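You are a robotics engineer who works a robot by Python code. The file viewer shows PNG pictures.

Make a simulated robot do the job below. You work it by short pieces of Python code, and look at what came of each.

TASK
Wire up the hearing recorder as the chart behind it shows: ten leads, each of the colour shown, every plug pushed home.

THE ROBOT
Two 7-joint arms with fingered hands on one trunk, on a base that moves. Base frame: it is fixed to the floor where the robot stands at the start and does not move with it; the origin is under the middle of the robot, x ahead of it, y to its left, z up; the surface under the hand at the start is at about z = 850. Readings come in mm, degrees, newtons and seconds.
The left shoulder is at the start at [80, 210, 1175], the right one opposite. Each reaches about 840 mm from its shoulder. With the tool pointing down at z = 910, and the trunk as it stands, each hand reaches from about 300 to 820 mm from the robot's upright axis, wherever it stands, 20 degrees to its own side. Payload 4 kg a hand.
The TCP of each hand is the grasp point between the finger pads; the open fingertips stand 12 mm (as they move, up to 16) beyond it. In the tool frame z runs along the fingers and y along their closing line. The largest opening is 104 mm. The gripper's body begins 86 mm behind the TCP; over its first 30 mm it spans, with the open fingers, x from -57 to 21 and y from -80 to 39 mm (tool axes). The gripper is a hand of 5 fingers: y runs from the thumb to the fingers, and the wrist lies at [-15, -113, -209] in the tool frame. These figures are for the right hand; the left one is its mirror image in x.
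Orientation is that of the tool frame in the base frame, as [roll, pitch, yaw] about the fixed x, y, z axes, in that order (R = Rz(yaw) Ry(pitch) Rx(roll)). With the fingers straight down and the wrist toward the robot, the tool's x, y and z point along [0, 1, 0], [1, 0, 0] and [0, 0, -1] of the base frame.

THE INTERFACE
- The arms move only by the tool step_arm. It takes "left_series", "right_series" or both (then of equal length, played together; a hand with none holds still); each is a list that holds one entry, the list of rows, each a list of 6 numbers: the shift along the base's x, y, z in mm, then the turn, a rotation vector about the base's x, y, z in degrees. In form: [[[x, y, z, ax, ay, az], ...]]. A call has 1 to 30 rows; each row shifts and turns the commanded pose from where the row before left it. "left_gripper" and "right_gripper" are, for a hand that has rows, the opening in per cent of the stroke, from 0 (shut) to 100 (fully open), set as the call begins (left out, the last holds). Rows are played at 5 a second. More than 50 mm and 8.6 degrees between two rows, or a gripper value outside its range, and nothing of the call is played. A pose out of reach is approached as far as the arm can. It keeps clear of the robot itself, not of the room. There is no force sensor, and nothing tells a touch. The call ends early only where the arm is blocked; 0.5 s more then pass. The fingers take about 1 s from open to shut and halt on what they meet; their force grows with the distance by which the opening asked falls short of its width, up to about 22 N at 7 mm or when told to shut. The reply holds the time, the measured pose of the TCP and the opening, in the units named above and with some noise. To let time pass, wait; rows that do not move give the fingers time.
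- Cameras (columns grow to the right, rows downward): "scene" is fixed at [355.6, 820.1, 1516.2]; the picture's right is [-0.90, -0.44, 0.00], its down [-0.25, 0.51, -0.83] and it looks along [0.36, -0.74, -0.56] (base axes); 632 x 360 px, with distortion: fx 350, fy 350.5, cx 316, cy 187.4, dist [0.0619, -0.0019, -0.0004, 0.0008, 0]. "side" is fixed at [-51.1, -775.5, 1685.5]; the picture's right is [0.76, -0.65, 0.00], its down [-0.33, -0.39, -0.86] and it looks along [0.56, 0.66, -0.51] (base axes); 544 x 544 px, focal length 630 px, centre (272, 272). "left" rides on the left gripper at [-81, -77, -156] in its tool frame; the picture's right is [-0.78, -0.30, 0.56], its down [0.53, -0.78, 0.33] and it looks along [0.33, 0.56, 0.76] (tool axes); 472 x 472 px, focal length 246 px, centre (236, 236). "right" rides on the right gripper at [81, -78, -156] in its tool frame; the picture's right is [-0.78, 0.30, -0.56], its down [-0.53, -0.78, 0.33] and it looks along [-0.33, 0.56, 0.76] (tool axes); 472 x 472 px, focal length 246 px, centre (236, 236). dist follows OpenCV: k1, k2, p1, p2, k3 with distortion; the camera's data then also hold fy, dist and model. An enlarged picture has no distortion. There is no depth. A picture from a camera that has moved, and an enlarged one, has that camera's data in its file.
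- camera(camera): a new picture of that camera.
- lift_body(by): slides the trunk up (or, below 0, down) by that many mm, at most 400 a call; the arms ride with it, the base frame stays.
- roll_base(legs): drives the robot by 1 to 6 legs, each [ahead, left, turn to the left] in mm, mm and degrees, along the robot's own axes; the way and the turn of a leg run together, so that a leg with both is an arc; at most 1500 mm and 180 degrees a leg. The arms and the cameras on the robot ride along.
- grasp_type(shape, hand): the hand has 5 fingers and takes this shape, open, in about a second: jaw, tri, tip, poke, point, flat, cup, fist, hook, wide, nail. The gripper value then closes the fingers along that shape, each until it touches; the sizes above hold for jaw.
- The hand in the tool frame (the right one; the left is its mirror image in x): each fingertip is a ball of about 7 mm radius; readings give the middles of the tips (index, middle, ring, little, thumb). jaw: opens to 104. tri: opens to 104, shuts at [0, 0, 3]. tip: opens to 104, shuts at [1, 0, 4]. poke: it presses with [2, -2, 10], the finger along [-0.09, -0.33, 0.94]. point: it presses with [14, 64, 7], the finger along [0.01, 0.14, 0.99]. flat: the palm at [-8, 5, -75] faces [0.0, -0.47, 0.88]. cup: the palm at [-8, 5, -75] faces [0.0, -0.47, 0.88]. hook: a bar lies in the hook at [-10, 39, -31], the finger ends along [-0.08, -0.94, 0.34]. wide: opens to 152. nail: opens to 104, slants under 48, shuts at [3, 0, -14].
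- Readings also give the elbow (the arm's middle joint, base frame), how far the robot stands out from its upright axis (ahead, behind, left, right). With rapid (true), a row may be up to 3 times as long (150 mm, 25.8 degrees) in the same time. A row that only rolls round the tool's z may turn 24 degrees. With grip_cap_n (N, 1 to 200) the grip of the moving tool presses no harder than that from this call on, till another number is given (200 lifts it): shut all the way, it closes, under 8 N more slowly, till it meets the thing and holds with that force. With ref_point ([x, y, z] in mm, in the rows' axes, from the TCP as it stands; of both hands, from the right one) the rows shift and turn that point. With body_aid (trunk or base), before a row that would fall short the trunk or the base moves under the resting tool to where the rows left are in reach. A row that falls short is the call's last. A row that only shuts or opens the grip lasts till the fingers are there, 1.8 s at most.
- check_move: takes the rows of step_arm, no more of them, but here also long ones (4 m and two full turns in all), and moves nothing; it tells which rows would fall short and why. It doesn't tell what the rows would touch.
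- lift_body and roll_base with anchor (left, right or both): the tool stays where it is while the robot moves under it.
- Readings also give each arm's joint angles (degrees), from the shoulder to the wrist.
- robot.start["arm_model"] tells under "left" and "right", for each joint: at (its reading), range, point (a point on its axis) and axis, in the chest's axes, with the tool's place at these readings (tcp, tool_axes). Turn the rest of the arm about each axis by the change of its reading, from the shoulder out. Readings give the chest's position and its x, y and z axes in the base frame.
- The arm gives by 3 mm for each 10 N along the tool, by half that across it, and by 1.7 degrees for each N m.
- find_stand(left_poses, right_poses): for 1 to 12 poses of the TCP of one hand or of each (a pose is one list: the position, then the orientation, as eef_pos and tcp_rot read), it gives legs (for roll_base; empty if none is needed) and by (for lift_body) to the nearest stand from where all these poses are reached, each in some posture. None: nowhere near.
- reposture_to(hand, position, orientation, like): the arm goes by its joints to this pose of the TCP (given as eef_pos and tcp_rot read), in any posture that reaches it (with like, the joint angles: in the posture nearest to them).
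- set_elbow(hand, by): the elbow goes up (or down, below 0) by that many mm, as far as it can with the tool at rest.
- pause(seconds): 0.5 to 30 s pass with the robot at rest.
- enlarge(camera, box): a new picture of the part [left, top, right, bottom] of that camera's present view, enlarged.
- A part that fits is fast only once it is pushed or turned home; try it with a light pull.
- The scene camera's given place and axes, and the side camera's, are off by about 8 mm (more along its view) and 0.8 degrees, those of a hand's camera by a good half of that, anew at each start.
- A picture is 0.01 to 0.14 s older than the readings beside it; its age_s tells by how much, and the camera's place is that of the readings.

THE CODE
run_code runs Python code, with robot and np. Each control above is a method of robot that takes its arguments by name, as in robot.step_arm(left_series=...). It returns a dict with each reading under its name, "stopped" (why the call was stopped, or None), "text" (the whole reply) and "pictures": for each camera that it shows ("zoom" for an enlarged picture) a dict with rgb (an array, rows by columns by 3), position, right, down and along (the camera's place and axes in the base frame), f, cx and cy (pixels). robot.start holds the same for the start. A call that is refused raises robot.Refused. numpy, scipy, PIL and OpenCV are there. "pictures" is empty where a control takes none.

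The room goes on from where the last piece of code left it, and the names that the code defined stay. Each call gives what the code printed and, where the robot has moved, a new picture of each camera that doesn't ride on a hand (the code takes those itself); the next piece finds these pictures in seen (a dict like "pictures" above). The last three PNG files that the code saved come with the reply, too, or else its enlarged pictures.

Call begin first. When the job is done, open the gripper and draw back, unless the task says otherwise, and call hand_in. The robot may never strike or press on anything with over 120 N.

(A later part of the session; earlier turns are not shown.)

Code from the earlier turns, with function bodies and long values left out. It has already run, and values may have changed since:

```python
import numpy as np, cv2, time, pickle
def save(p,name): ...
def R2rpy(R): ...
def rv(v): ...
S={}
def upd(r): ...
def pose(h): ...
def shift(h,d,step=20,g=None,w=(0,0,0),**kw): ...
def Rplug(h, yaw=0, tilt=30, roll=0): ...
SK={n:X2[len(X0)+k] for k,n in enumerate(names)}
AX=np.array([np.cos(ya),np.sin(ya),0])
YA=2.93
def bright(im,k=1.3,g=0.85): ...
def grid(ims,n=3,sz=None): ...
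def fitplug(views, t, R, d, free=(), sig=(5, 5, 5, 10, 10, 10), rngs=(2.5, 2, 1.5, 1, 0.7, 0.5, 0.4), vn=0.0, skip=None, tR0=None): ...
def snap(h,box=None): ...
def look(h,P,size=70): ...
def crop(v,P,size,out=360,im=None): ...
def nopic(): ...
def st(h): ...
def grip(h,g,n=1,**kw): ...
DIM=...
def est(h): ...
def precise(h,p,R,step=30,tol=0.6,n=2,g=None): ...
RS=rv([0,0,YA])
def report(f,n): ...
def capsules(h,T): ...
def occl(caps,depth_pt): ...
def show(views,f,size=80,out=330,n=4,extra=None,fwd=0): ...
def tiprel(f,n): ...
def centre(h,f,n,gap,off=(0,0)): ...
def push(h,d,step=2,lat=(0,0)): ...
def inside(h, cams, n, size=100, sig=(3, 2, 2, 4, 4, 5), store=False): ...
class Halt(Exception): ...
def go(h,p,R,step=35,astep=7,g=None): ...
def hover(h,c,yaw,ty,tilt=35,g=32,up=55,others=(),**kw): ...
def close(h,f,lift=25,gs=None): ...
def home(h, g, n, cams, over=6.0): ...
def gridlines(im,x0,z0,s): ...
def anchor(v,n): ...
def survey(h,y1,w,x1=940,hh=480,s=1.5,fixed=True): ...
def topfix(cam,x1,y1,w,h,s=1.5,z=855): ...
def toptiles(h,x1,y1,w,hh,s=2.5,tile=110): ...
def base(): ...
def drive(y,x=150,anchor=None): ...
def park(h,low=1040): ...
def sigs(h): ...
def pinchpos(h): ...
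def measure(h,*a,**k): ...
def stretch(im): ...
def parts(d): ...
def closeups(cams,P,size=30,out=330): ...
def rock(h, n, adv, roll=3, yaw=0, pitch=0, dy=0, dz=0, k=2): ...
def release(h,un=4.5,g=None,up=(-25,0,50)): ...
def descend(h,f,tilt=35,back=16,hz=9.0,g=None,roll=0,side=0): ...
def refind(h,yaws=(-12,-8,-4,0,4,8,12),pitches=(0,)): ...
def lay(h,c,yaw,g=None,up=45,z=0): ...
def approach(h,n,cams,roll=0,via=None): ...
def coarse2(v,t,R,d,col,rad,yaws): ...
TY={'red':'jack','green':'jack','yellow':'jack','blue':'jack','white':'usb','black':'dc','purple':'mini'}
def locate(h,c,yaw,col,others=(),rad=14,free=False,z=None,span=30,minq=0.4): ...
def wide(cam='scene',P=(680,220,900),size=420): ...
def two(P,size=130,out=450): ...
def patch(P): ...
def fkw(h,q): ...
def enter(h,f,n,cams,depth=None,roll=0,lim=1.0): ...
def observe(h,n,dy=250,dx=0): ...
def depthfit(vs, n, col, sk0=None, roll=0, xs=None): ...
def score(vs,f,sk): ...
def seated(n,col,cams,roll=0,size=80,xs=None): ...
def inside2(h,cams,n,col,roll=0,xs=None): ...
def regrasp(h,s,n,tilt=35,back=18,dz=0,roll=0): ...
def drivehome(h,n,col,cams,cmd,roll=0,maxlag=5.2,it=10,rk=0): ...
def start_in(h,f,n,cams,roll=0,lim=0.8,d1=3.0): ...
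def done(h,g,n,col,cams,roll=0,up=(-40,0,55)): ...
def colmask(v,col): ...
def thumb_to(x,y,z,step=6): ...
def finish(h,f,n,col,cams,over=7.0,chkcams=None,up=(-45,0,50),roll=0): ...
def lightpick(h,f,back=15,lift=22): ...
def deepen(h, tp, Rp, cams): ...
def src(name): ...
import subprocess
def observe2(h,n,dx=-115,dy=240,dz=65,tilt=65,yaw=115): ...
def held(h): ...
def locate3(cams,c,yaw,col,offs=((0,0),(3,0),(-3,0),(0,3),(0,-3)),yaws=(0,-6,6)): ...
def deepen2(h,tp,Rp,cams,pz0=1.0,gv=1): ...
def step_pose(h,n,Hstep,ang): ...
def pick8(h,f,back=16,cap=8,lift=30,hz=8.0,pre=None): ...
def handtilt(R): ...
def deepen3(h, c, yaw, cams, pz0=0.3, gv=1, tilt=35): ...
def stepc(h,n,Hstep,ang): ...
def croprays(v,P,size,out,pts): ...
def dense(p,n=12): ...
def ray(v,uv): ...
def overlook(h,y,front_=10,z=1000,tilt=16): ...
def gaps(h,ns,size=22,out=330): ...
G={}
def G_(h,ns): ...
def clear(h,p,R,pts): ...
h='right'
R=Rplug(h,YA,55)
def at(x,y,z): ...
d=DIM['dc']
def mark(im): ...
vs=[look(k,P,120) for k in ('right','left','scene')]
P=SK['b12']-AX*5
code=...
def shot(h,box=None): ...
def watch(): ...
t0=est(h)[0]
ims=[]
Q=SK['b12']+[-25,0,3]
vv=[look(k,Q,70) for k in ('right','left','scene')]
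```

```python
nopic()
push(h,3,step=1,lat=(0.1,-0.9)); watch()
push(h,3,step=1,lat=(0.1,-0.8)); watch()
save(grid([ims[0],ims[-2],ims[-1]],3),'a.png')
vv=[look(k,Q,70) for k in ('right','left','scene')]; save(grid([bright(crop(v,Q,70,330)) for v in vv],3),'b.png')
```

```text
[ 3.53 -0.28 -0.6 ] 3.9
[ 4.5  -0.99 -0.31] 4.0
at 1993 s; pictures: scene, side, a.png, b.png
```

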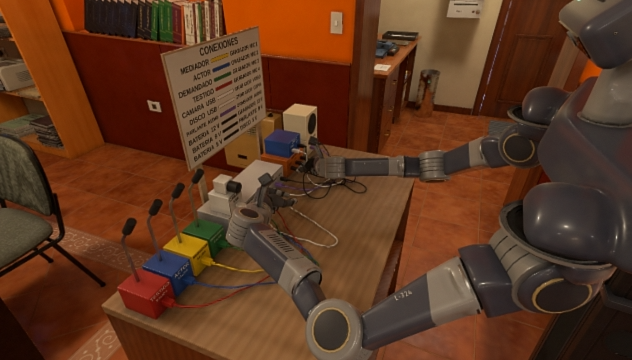

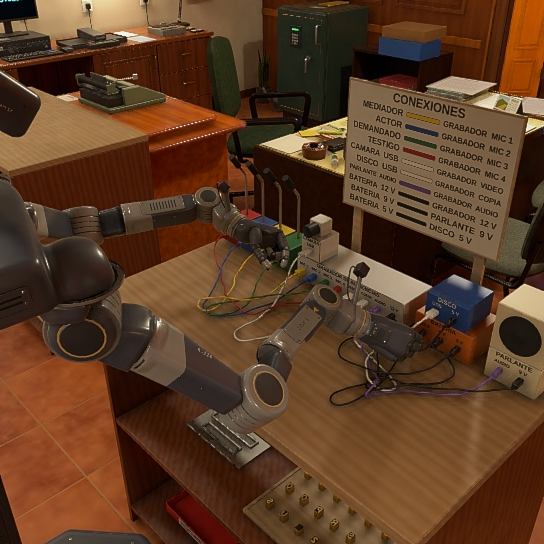

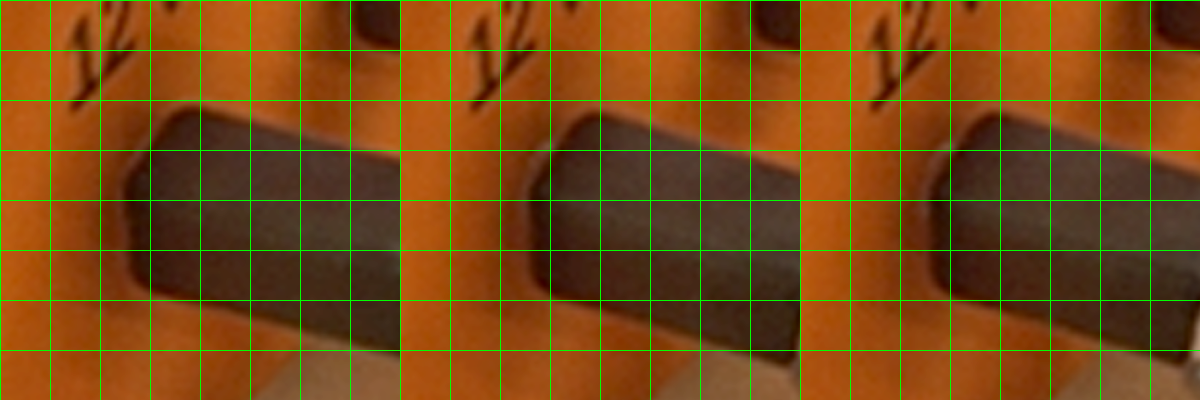

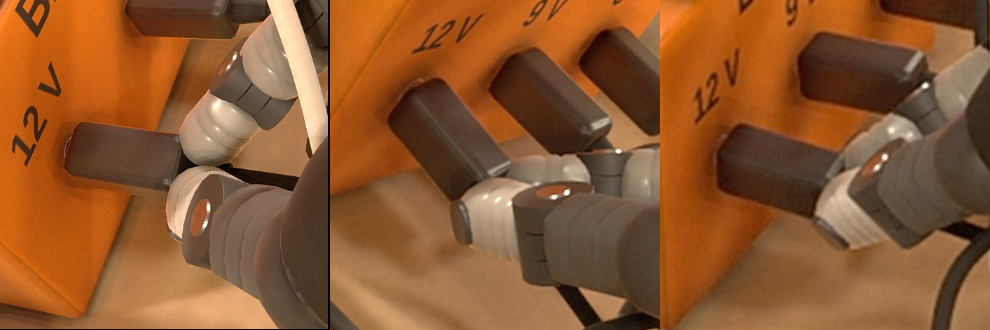

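```python
nopic()
ims=[]
def watch2():
    v=look('scene',SK['b12']+[-15,-15,0],90); ims.append(np.vstack([mark(crop(v,SK[n]-AX*13,40,400))[60:340] for n in ('b12','b9')])); print(RS.T@(est(h)[0]-t0),S[h+'_gripper_width'])
watch2()
push(h,0,step=0.7,lat=(0.3,2.3)); watch2()
push(h,0.5,step=0.7,lat=(0.2,1.3)); watch2()
save(grid(ims,3),'a.png')
```

```text
[ 4.5  -0.99 -0.31] 4.0
[ 4.44 -0.52  0.28] 3.9
[ 4.58 -0.67  0.87] 3.4
at 1995 s; pictures: scene, side, a.png
```

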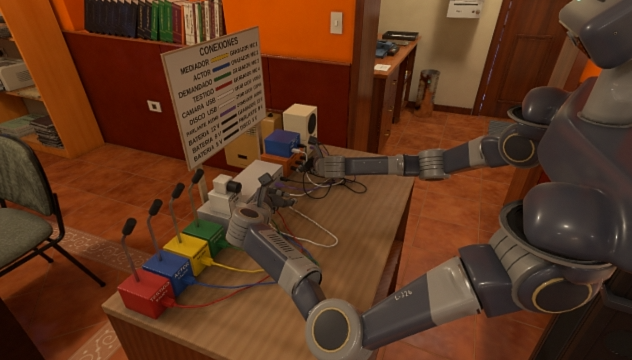

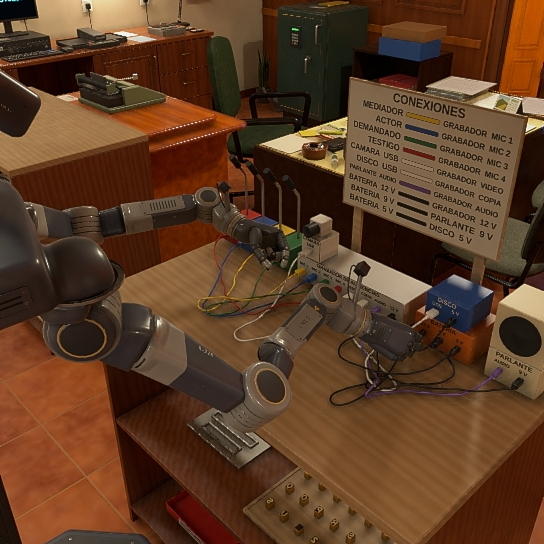

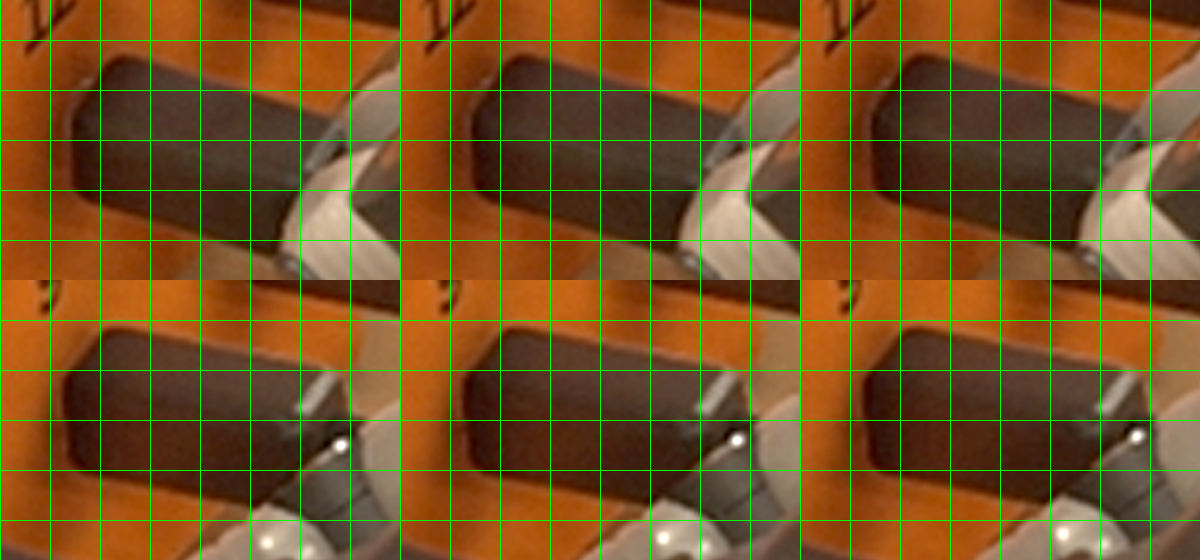

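```python
nopic()
shift(h,RS@np.array([-6.5,-0.7,-1.3]),step=2); grip(h,22,3); go(h,at(-48,-0.3,1),R,step=4); upd(robot.pause(seconds=0.5))
def freefit(n,col,cams,pitches=(0,-4,-8),size=60):
    d=DIM[TY[col]]; vs=[look(k,SK[n]-AX*14,size+10) for k in cams]; best=None
    Ps=parts(d)[1]
    def sk(i,v,Sm,sc):
        w=(Sm[:,0]!=1).astype(float)
        if v['cam'] in('left','right'): pass
        return w
    for pt in pitches:
        for rl in(0,-12,12):
            R0=RS@rv([0,pt,0])@rv([rl,0,0]); f=fitplug(vs,SK[n]-AX*0.5,R0,d,vn=0.4,sig=(1,1,1,8,4,4),rngs=(1.5,1,.7,.5,.4),skip=sk)
            if best is None or sum(f['inl'])>sum(best['inl']): best=f
    f=best; f['views']=vs; f['skip']=sk; print(n,RS.T@(f['t']-SK[n]),'rpy',R2rpy(RS.T@f['R']),f['inl']); return f
f1=freefit('b12','black',('right','left','scene')); f2=freefit('b9','black',('right','left','scene'))
save(np.vstack([show(f['views'],f,50,360,fwd=-5) for f in(f1,f2)]),'a.png')
```

```text
b12 [-0.03 -0.41 -0.05] rpy [-9.22 -4.08  0.92] [0.47, 0.6, 0.6]
b9 [ 0.37 -0.3   0.35] rpy [-3.63  0.14  0.36] [0.64, 0.56, 0.56]
at 2000 s; pictures: scene, side, a.png
```

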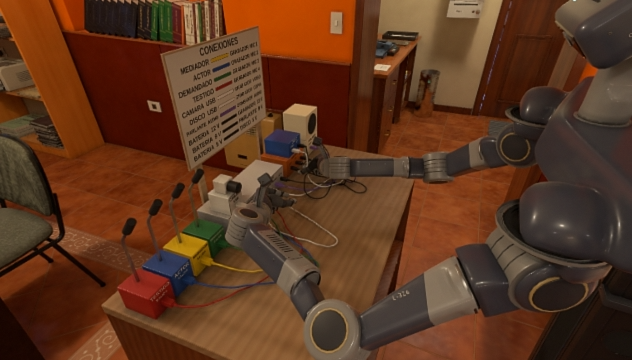

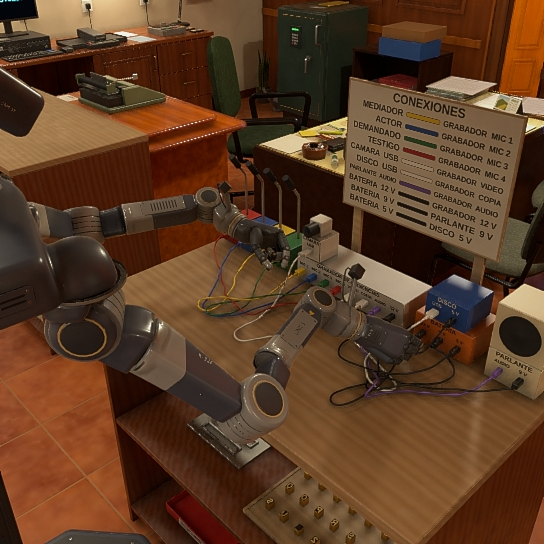

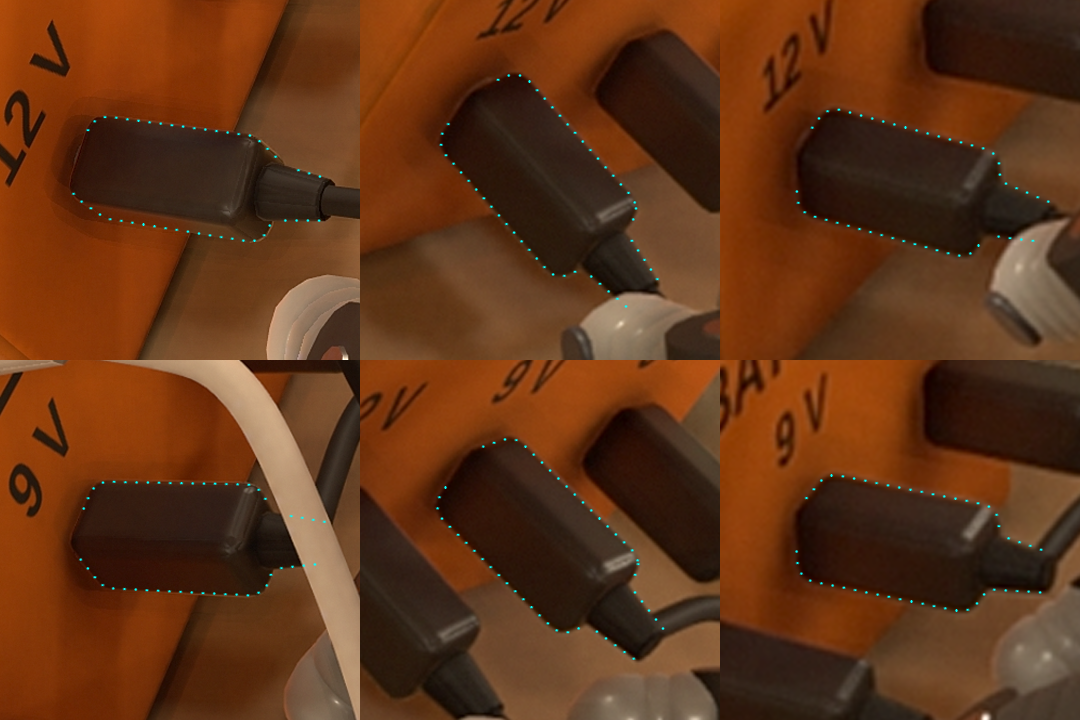

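```python
nopic()
go(h,at(-21,-0.3,-1.2),R,step=4); upd(robot.pause(seconds=0.5)); precise(h,at(-20,-0.3,-1.5),R,step=3,n=1)
grip(h,(d['W']+2)/1.04); grip(h,1,4,grip_cap_n=200); t0=est(h)[0]; print(RS.T@(t0-at(0,0,0)),S[h+'_gripper_width'])
def gripfit(cams=('right','left','scene')):
    d=DIM['dc']; n='b12'; vs=[look(k,SK[n]-AX*14,70) for k in cams]; sk0=occl(capsules(h,vs[0]['T']),SK[n]-AX*10); best=None
    def sk(i,v,Sm,sc): return sk0(i,v,Sm,sc)*(Sm[:,0]!=1)
    for x in(0.5,2.5):
      for pt in(0,-4):
        for rl in(0,-10):
            f=fitplug(vs,SK[n]-AX*x,RS@rv([0,pt,0])@rv([rl,0,0]),d,vn=0.4,sig=(2,1,1,8,4,4),rngs=(1.5,1,.7,.5,.4),skip=sk)
            if best is None or sum(f['inl'])>sum(best['inl']): best=f
    f=best; f['views']=vs; f['skip']=sk; print('face',RS.T@(f['t']-SK[n]),'rpy',R2rpy(RS.T@f['R']),f['inl'],'hand',RS.T@(est(h)[0]-t0)); return f
ims=[]; f=gripfit(); watch2()
push(h,0,step=0.7,lat=(0,2.5)); f=gripfit(); watch2()
push(h,0,step=0.7,lat=(0,1.5)); f=gripfit(); watch2()
save(grid(ims,3),'a.png'); save(show(f['views'],f,50,330,fwd=-5),'b.png')
```

```text
[-19.04  -1.21  -0.33] 11.6
face [-0.24 -0.4  -0.31] rpy [-7.85 -3.18 -0.81] [0.38, 0.26, 0.25] hand [0. 0. 0.]
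[0. 0. 0.] 11.6
face [-0.39 -0.04 -0.07] rpy [-8.84 -1.58 -0.75] [0.36, 0.27, 0.23] hand [-0.08  0.77  1.39]
[-0.08  0.77  1.39] 11.5
face [-0.24 -0.14  0.09] rpy [-6.63 -0.23  0.02] [0.33, 0.24, 0.24] hand [0.05 0.41 2.25]
[0.05 0.41 2.25] 11.5
at 2009 s; pictures: scene, side, a.png, b.png
```

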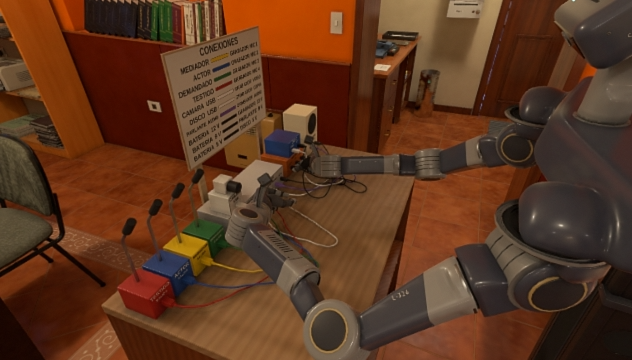

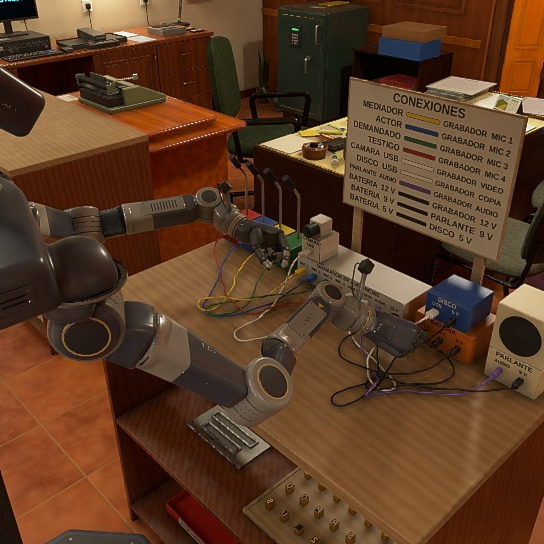

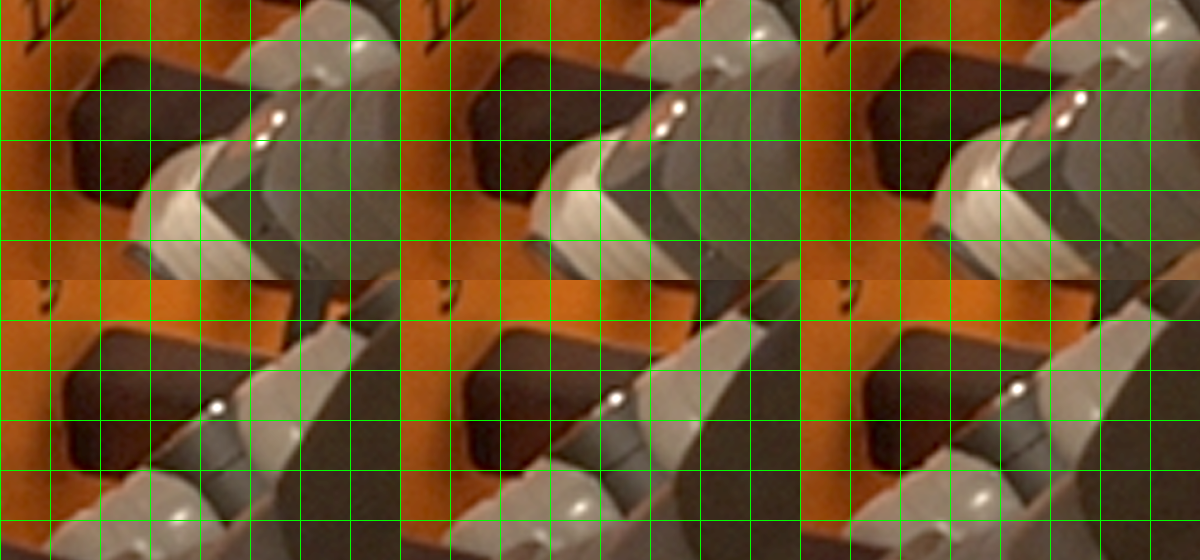

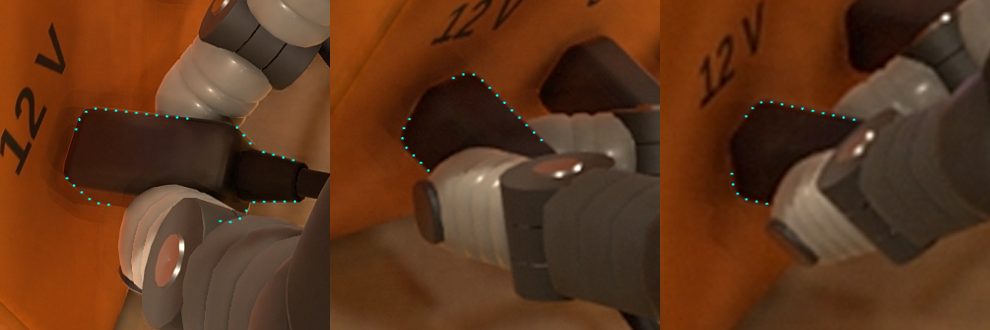

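```python
nopic()
ims=[]; watch2()
push(h,4,step=1,lat=(0,-0.5)); f=gripfit()
a=R2rpy(RS.T@f['R']); push(h,3,step=1,lat=(float(np.clip(np.radians(a[2])*25,-0.8,0.8)),float(np.clip(-np.radians(a[1])*45,-1.2,1.2))-0.3)); f=gripfit(); watch2()
a=R2rpy(RS.T@f['R']); push(h,1.5,step=1,lat=(float(np.clip(np.radians(a[2])*25,-0.8,0.8)),float(np.clip(-np.radians(a[1])*45,-1.2,1.2)))); f=gripfit(); watch2()
save(grid(ims,3),'a.png'); save(show(f['views'],f,50,330,fwd=-5),'b.png')
```

```text
[0.05 0.41 2.25] 11.5
face [-0.81 -0.24  0.46] rpy [-4.73  1.74  2.15] [0.37, 0.13, 0.24] hand [ 1.03 -0.88  2.45]
face [-0.19 -0.04  0.11] rpy [-10.53  -0.34   2.15] [0.37, 0.23, 0.22] hand [ 2.46 -0.44  1.56]
[ 2.46 -0.44  1.56] 11.6
face [-0.05 -0.29 -0.15] rpy [-9.35 -0.43  2.11] [0.39, 0.23, 0.22] hand [ 2.27 -0.44  1.81]
[ 2.27 -0.44  1.81] 11.6
at 2013 s; pictures: scene, side, a.png, b.png
```

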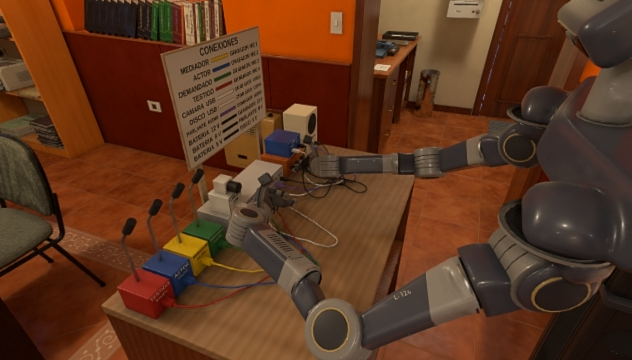

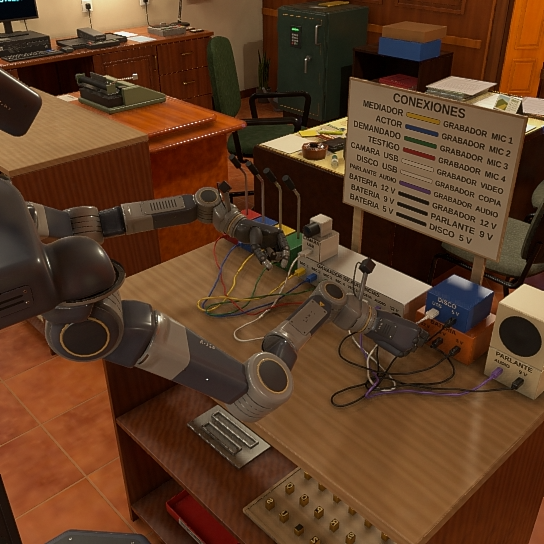

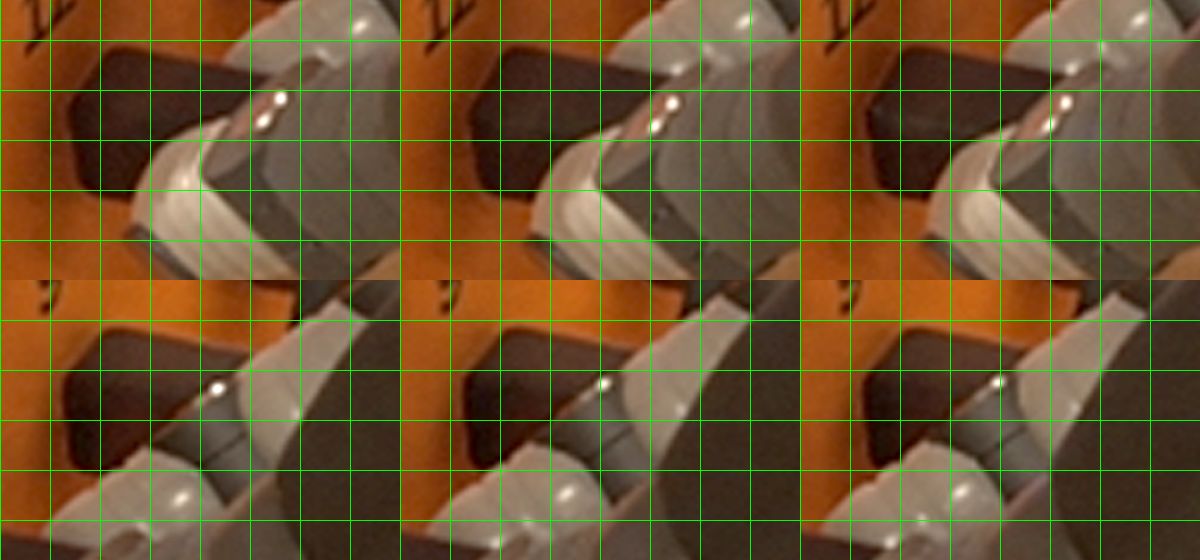

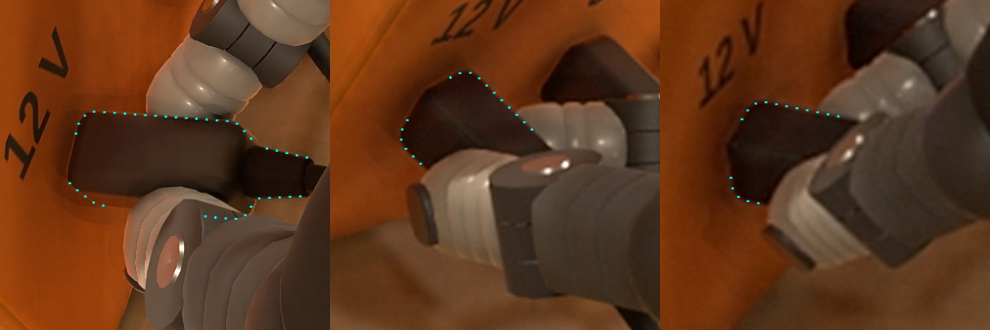

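```python
nopic()
ims=[]; watch2(); cx=8.5; cy=None
for i in range(2):
    a=R2rpy(RS.T@f['R']); push(h,0.8,step=0.8,lat=(float(np.clip(np.radians(a[2])*35,-1.2,1.2)),float(np.clip(-np.radians(a[1])*45,-1.0,1.0)))); cx+=0.8; f=gripfit(); watch2()
save(grid(ims,3),'a.png'); save(show(f['views'],f,50,330,fwd=-5),'b.png')
```

```text
[ 2.27 -0.44  1.81] 11.6
face [ 0.34 -0.3  -0.14] rpy [-10.16   0.83   1.1 ] [0.31, 0.22, 0.17] hand [3.17 0.29 3.01]
[3.17 0.29 3.01] 11.6
face [ 0.45 -0.44 -0.23] rpy [-9.57  0.35  0.99] [0.31, 0.21, 0.2] hand [3.36 0.18 2.97]
[3.36 0.18 2.97] 11.6
at 2015 s; pictures: scene, side, a.png, b.png
```

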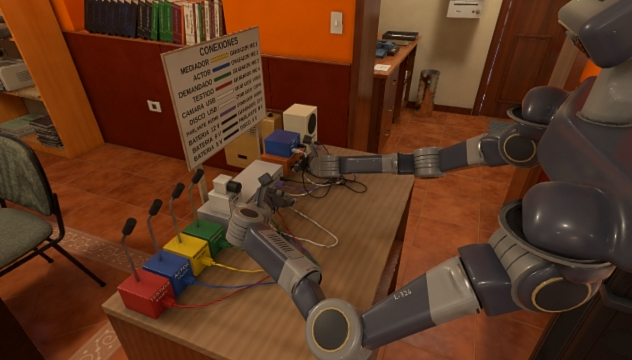

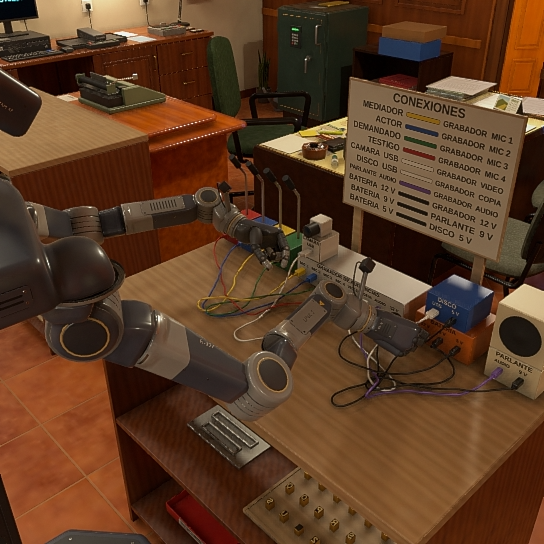

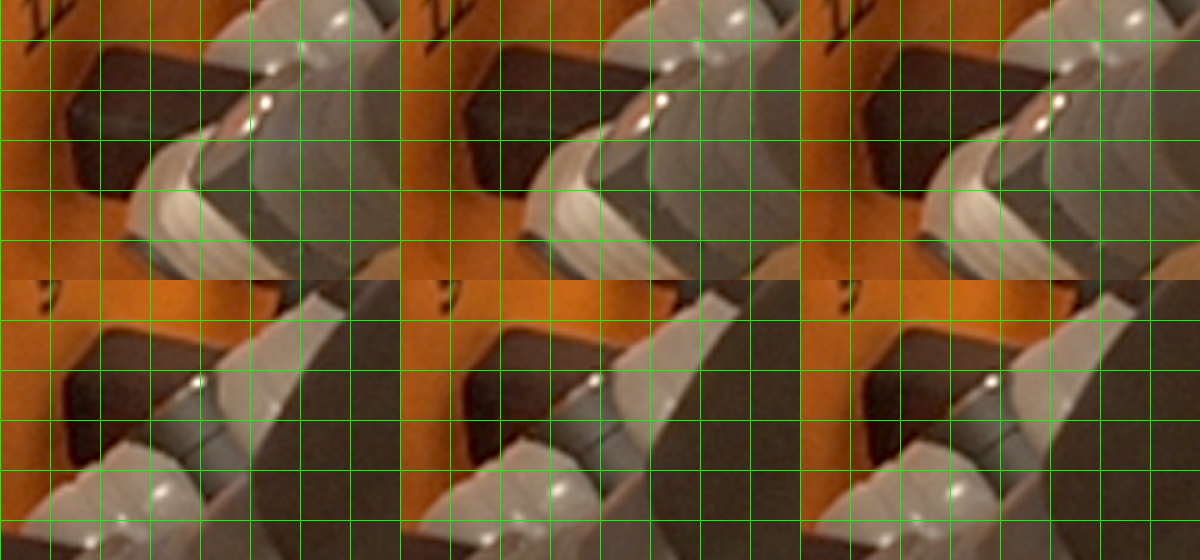

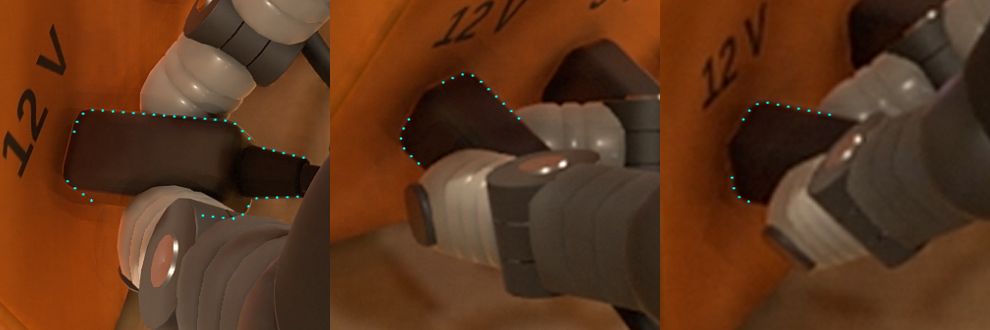

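```python
nopic()
shift(h,RS@np.array([-4.5,-2.1,0.6]),step=1.5); grip(h,22,3); go(h,at(-48,-0.3,1),R,step=4); upd(robot.pause(seconds=0.6))
f1=freefit('b12','black',('right','left','scene')); f2=freefit('b9','black',('right','left','scene'))
save(np.vstack([show(f['views'],f,50,330,fwd=-5) for f in(f1,f2)]),'a.png')
```

```text
b12 [ 0.72 -0.01  0.06] rpy [-8.97 -0.54  0.7 ] [0.47, 0.59, 0.54]
b9 [ 0.68 -0.07  0.08] rpy [-3.51  0.03  0.49] [0.64, 0.56, 0.53]
at 2021 s; pictures: scene, side, a.png
```

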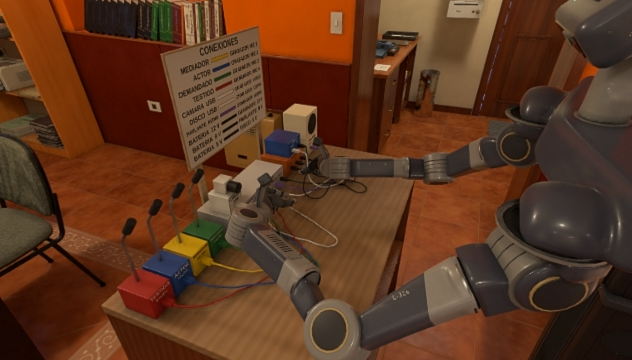

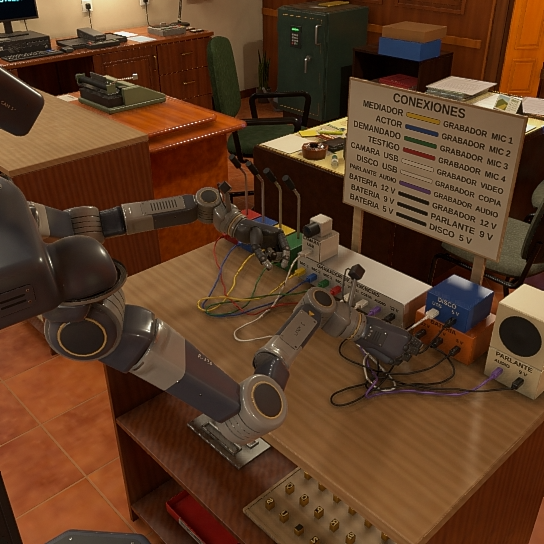

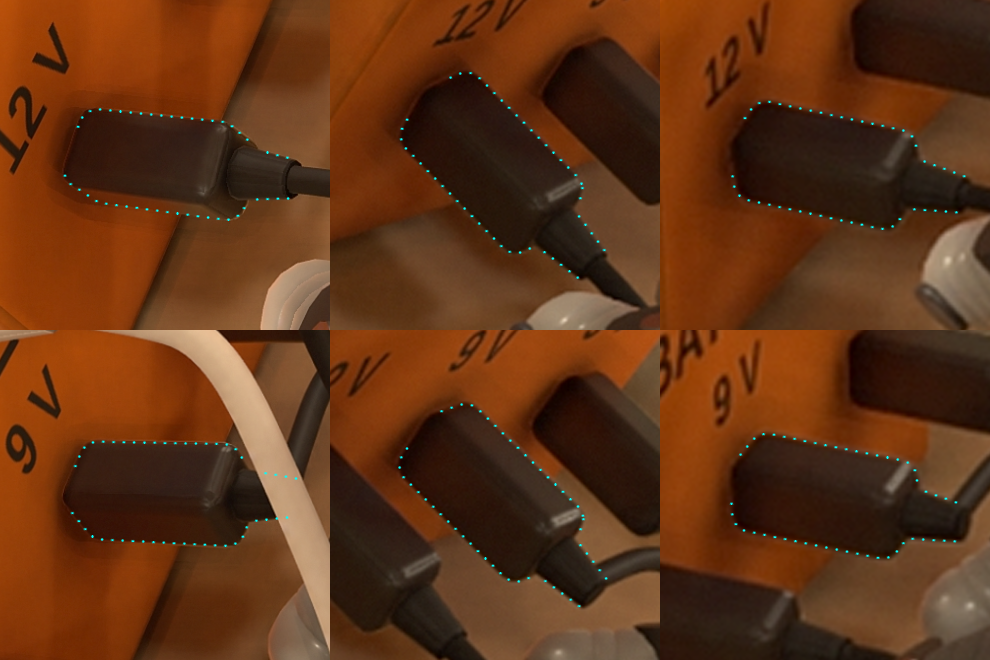

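```python
nopic()
open('NOTES.txt','a').write('b12 was tilted 4deg/0.5mm out after use as a step; straightened and pushed flush. remaining: verify others, retreat, hand in\n')
go(h,at(-72,-5,25),R,step=6,g=27); go(h,at(-88,-8,95),R,step=10); upd(robot.pause(seconds=0.5))
go(h,[830,-230,1010],Rplug(h,YA,25),step=25)
COL=dict(testigo='red',actor='blue',mediador='yellow',demandado='green',mic1='yellow',mic2='blue',mic3='green',mic4='red',video='white',copia='white',raudio='purple',r12='black',cam='white',dusb='white',d5='black',b12='black',b9='black',b5='black',paudio='purple',p9='black')
overlook('right',-165,z=1000,front_=8); G_('right',['b12','dusb','b9','d5','b5'])
FF={}
for n in ['b5','dusb','d5','r12','raudio','copia']: FF[n]=freefit(n,COL[n],('left','side','scene'),pitches=(0,-3))
save(grid([G[n] for n in ['b12','b9','b5','dusb','d5']],3),'a.png')
save(np.vstack([np.hstack([show(FF[n]['views'],FF[n],50,180,fwd=-5) for n in row]) for row in (['b5','dusb'],['d5','r12'],['raudio','copia'])]),'b.png')
```

```text
b5 [ 0.34 -0.   -0.05] rpy [ 2.36 -0.19 -0.3 ] [0.59, 0.71, 0.44]
dusb [ 0.39  0.28 -0.05] rpy [ 1.66 -0.16 -0.13] [0.47, 0.58, 0.56]
d5 [ 0.27 -0.39 -0.12] rpy [-4.71  0.15 -0.24] [0.57, 0.45, 0.52]
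r12 [ 0.15  0.06 -0.01] rpy [-0.65 -0.23  0.46] [0.61, 0.62, 0.57]
raudio [-0.04  0.21 -0.1 ] rpy [-15.44  -0.24   0.43] [0.55, 0.58, 0.45]
copia [ 0.12  0.01 -0.07] rpy [-1.7  -0.53  0.  ] [0.48, 0.55, 0.02]
at 2029 s; pictures: scene, side, a.png, b.png
```

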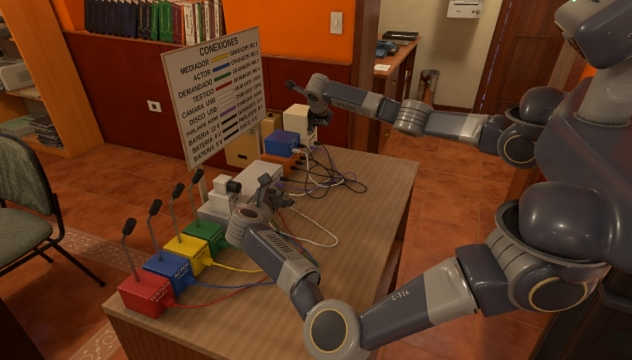

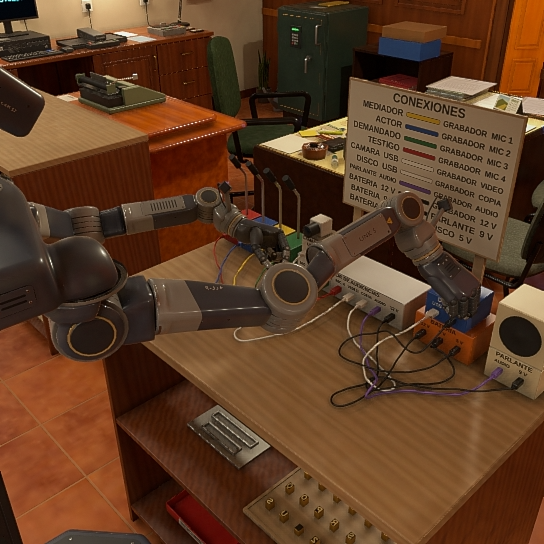

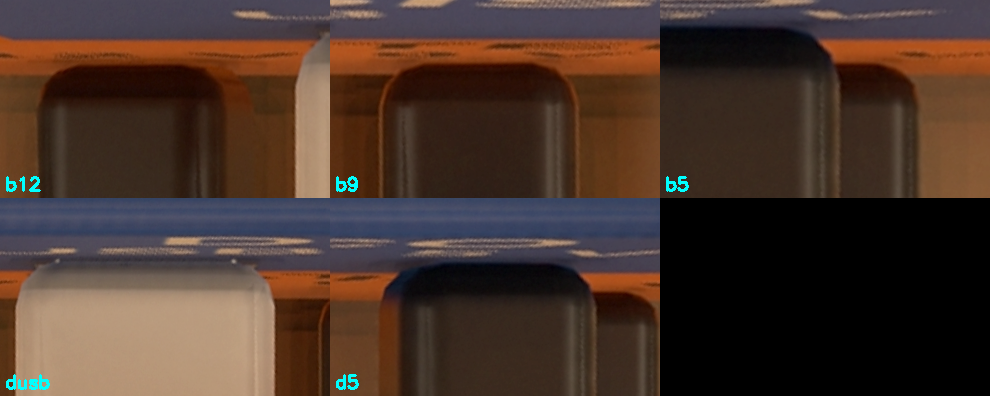

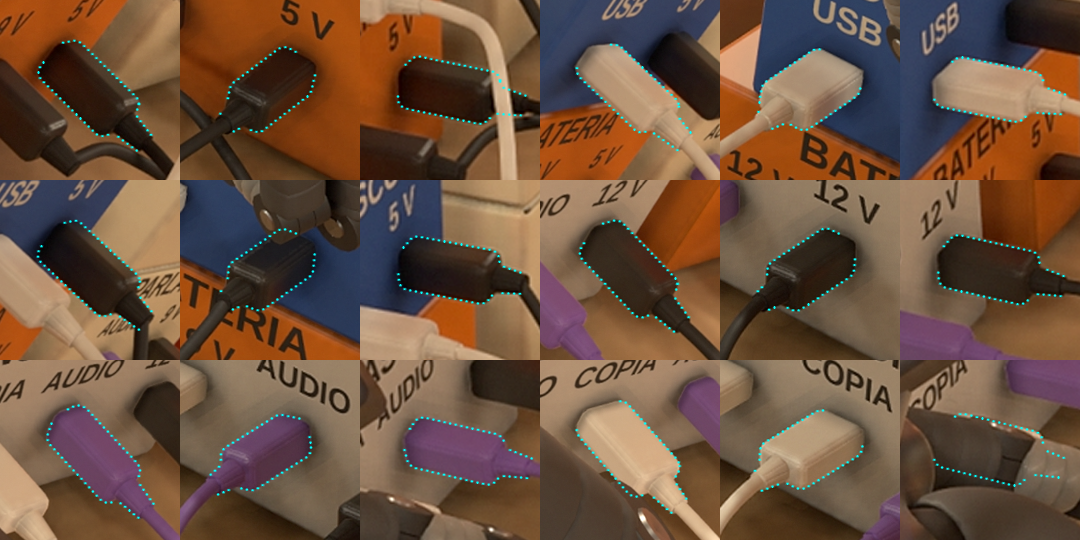

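```python
nopic()
shift('left',[-60,70,80],step=30); shift(h,[-50,0,20],step=25)
drive(-20,x=150)
overlook('right',-325,z=1000,front_=9); overlook('right',-325,z=965,front_=8); G_('right',['paudio','p9'])
for n in ['paudio','p9']: FF[n]=freefit(n,COL[n],('right','side','scene'),pitches=(0,-3))
shift(h,[-120,0,70],step=30); go(h,[660,-400,1040],Rplug(h,45,30),step=30)
save(grid([G[n] for n in ['paudio','p9','raudio']],3),'a.png')
```

```text
base [153.  -15.8  -0.1]
paudio [ 0.07  0.48 -0.04] rpy [ 1.23  0.13 -0.05] [0.36, 0.69, 0.3]
p9 [0.03 0.23 0.09] rpy [-6.72 -0.27 -0.39] [0.4, 0.54, 0.51]
at 2042 s; pictures: scene, side, a.png
```

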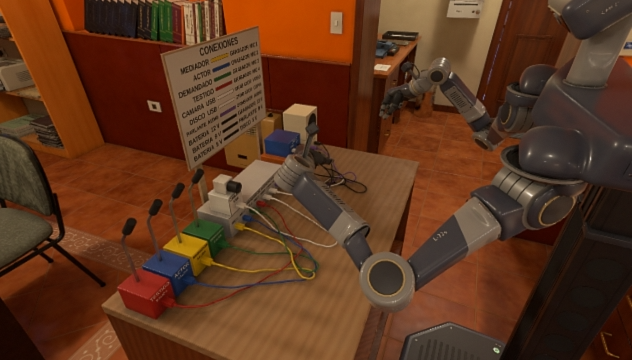

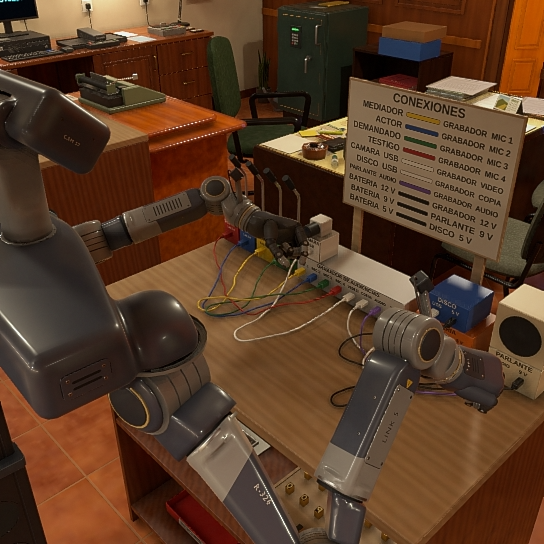

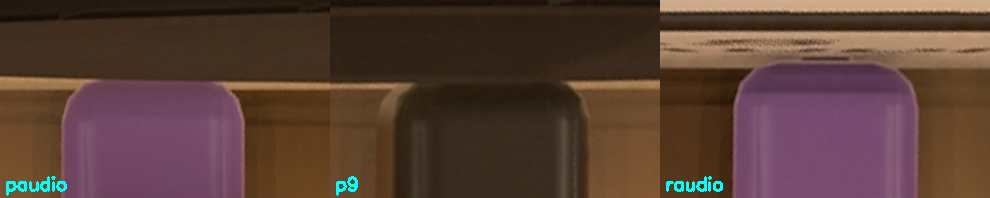

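```python
nopic()
go(h,[840,-400,1020],Rplug(h,YA,20),step=30); overlook('right',-325,z=965,front_=15); G_('right',['paudio','p9'])
shift(h,[-120,0,70],step=30); go(h,[660,-400,1040],Rplug(h,45,30),step=30)
drive(-60,x=150)
go('left',[780,230,1050],Rplug('left',-20,30),step=30)
overlook('left',120,z=1050,front_=9); G_('left',['mic3','mic2','mic1','cam','mic4'])
save(grid([G[n] for n in ['paudio','p9','mic4','mic3','mic2','mic1','cam']],3),'a.png'); st('left')
```

```text
base [148.6 -64.7   0.1]
left [ 860.3  196.4 1049.9] q [8, 98, -93, 30, 56, -97, 116] elbow [520, 207, 1220] armz 370 w 11.0
at 2057 s; pictures: scene, side, a.png
```

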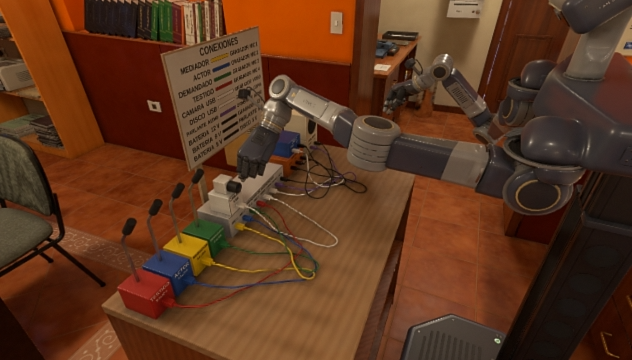

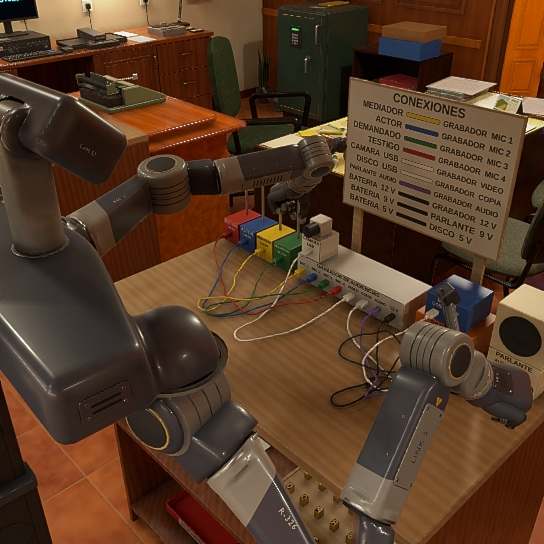

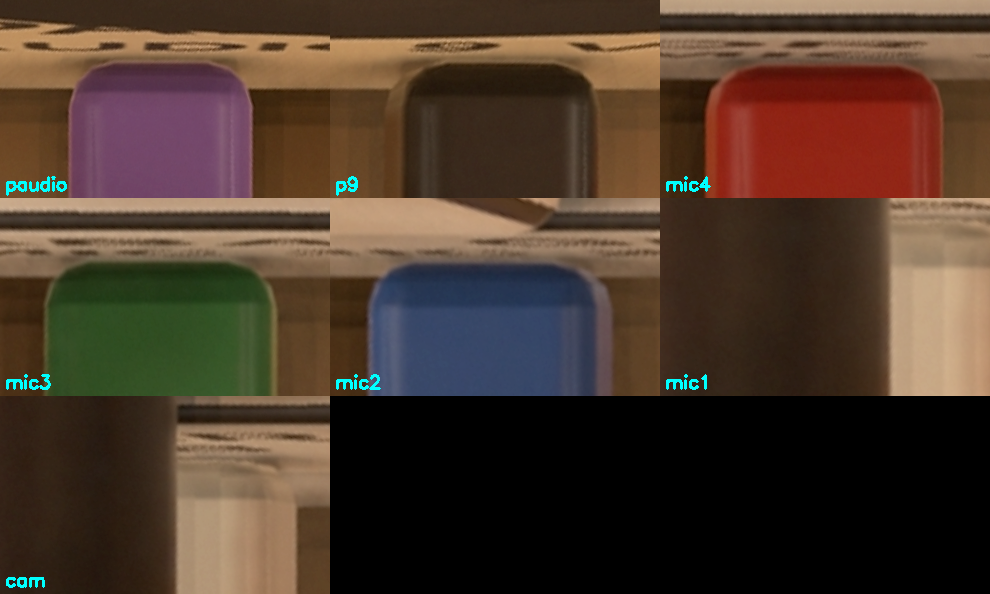

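```python
nopic()
drive(-130,x=150)
overlook('left',30,z=1040,front_=9); G_('left',['mic1','cam'])
shift('left',[-50,0,10],step=25); drive(60,x=150)
overlook('left',290,z=1010,front_=9); G_('left',['demandado','mediador'])
overlook('left',425,z=1010,front_=9); G_('left',['actor','testigo'])
shift('left',[-110,0,30],step=30)
for n in ['mic1','cam','mic2','mic3','mic4','video']: FF[n]=freefit(n,COL[n],('side','scene'),pitches=(0,-3))
save(grid([G[n] for n in ['mic1','cam','demandado','mediador','actor','testigo']],3),'a.png'); st('left')
```

```text
base [ 148.1 -126.8    0.3]
base [152.1  60.3   0. ]
mic1 [-0.16 -0.18  0.2 ] rpy [ 4.19 -0.33 -0.49] [0.46, 0.0]
cam [-0.39 -0.03 -0.01] rpy [-0.71  0.58  0.67] [0.28, 0.01]
mic2 [-0.25 -0.07  0.14] rpy [0.89 0.45 0.96] [0.47, 0.0]
mic3 [0.23 0.09 0.01] rpy [-1.63  0.64  0.41] [0.47, 0.07]
mic4 [ 0.07 -0.29  0.1 ] rpy [-3.8  -0.92 -0.44] [0.28, 0.16]
video [-0.15 -0.02 -0.06] rpy [ 0.39  0.34 -1.06] [0.0, 0.22]
left [ 736.2  499.6 1040.2] q [53, 98, -89, 76, 58, -96, 118] elbow [399, 516, 1224] armz 376 w 11.1
at 2069 s; pictures: scene, side, a.png
```

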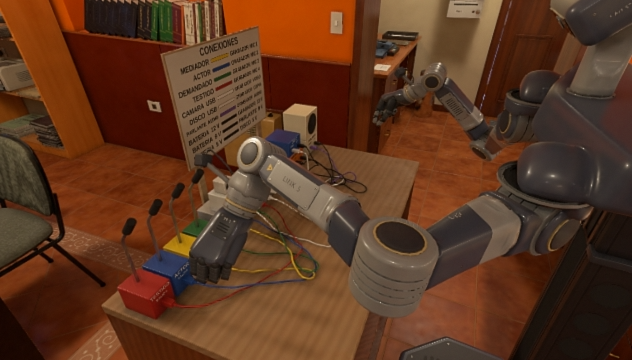

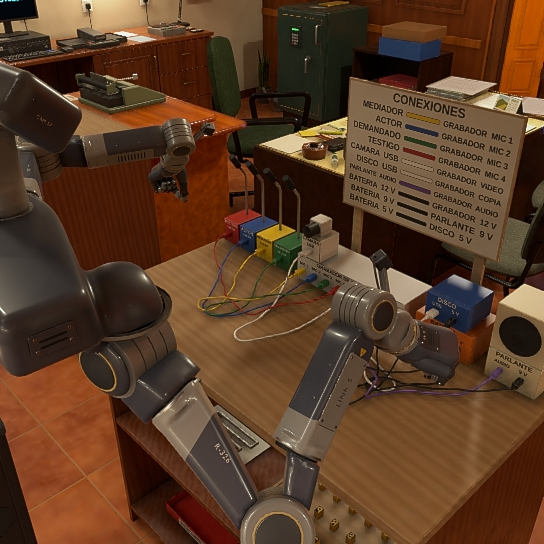

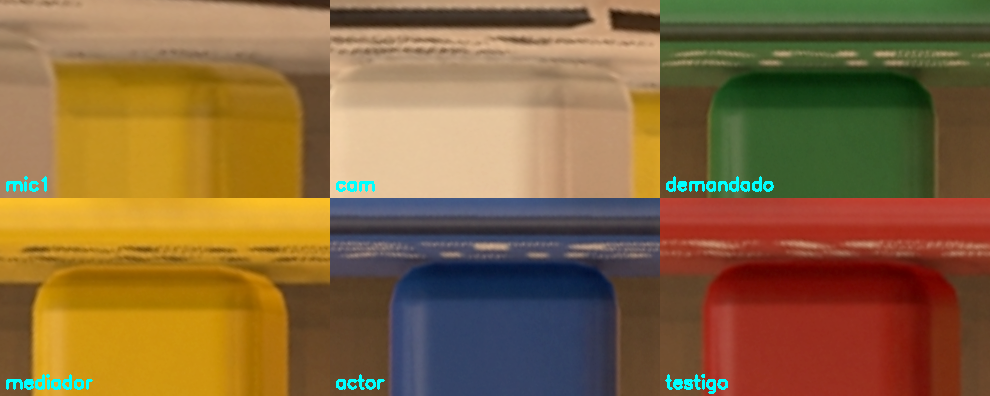

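```python
nopic()
park('left'); park('right')
drive(60,x=0); drive(430,x=-20)
upd(robot.step_arm(left_series=[[[0]*6]*5],right_series=[[[0]*6]*5],left_gripper=100,right_gripper=100)); upd(robot.pause(seconds=3))
st('left'); st('right')
c=snap('side',[335,70,535,270]); save(cv2.resize(c['rgb'],(760,760),interpolation=cv2.INTER_CUBIC),'a.png')
c=snap('side',[215,195,385,365]); c2=snap('side',[374,250,544,420]); save(bright(np.hstack([c['rgb'],c2['rgb']])),'b.png')
now=robot.camera(camera='scene')['pictures']['scene']['rgb']; save(np.vstack([robot.start['pictures']['scene']['rgb'],now]),'c.png')
```

```text
left [ 601.8  531.5 1020.2] q [94, 65, -61, 105, 60, -80, 50] elbow [199, 536, 1041] armz 336 w 21.2
right [ 601.1 -410.3 1020.2] q [86, 54, -47, 106, 51, -90, 43] elbow [236, -386, 990] armz 330 w 18.5
base [ 3.7 60.   0.1]
base [-21.2 427.    0.2]
left [ 429.1  898.7 1020.4] q [94, 65, -61, 105, 60, -80, 50] elbow [26, 901, 1038] armz 999 w 90.6
right [ 425.6  -41.9 1019. ] q [86, 54, -48, 106, 50, -90, 43] elbow [59, -19, 990] armz 999 w 103.3
at 2090 s; pictures: scene, side, a.png, b.png, c.png
```

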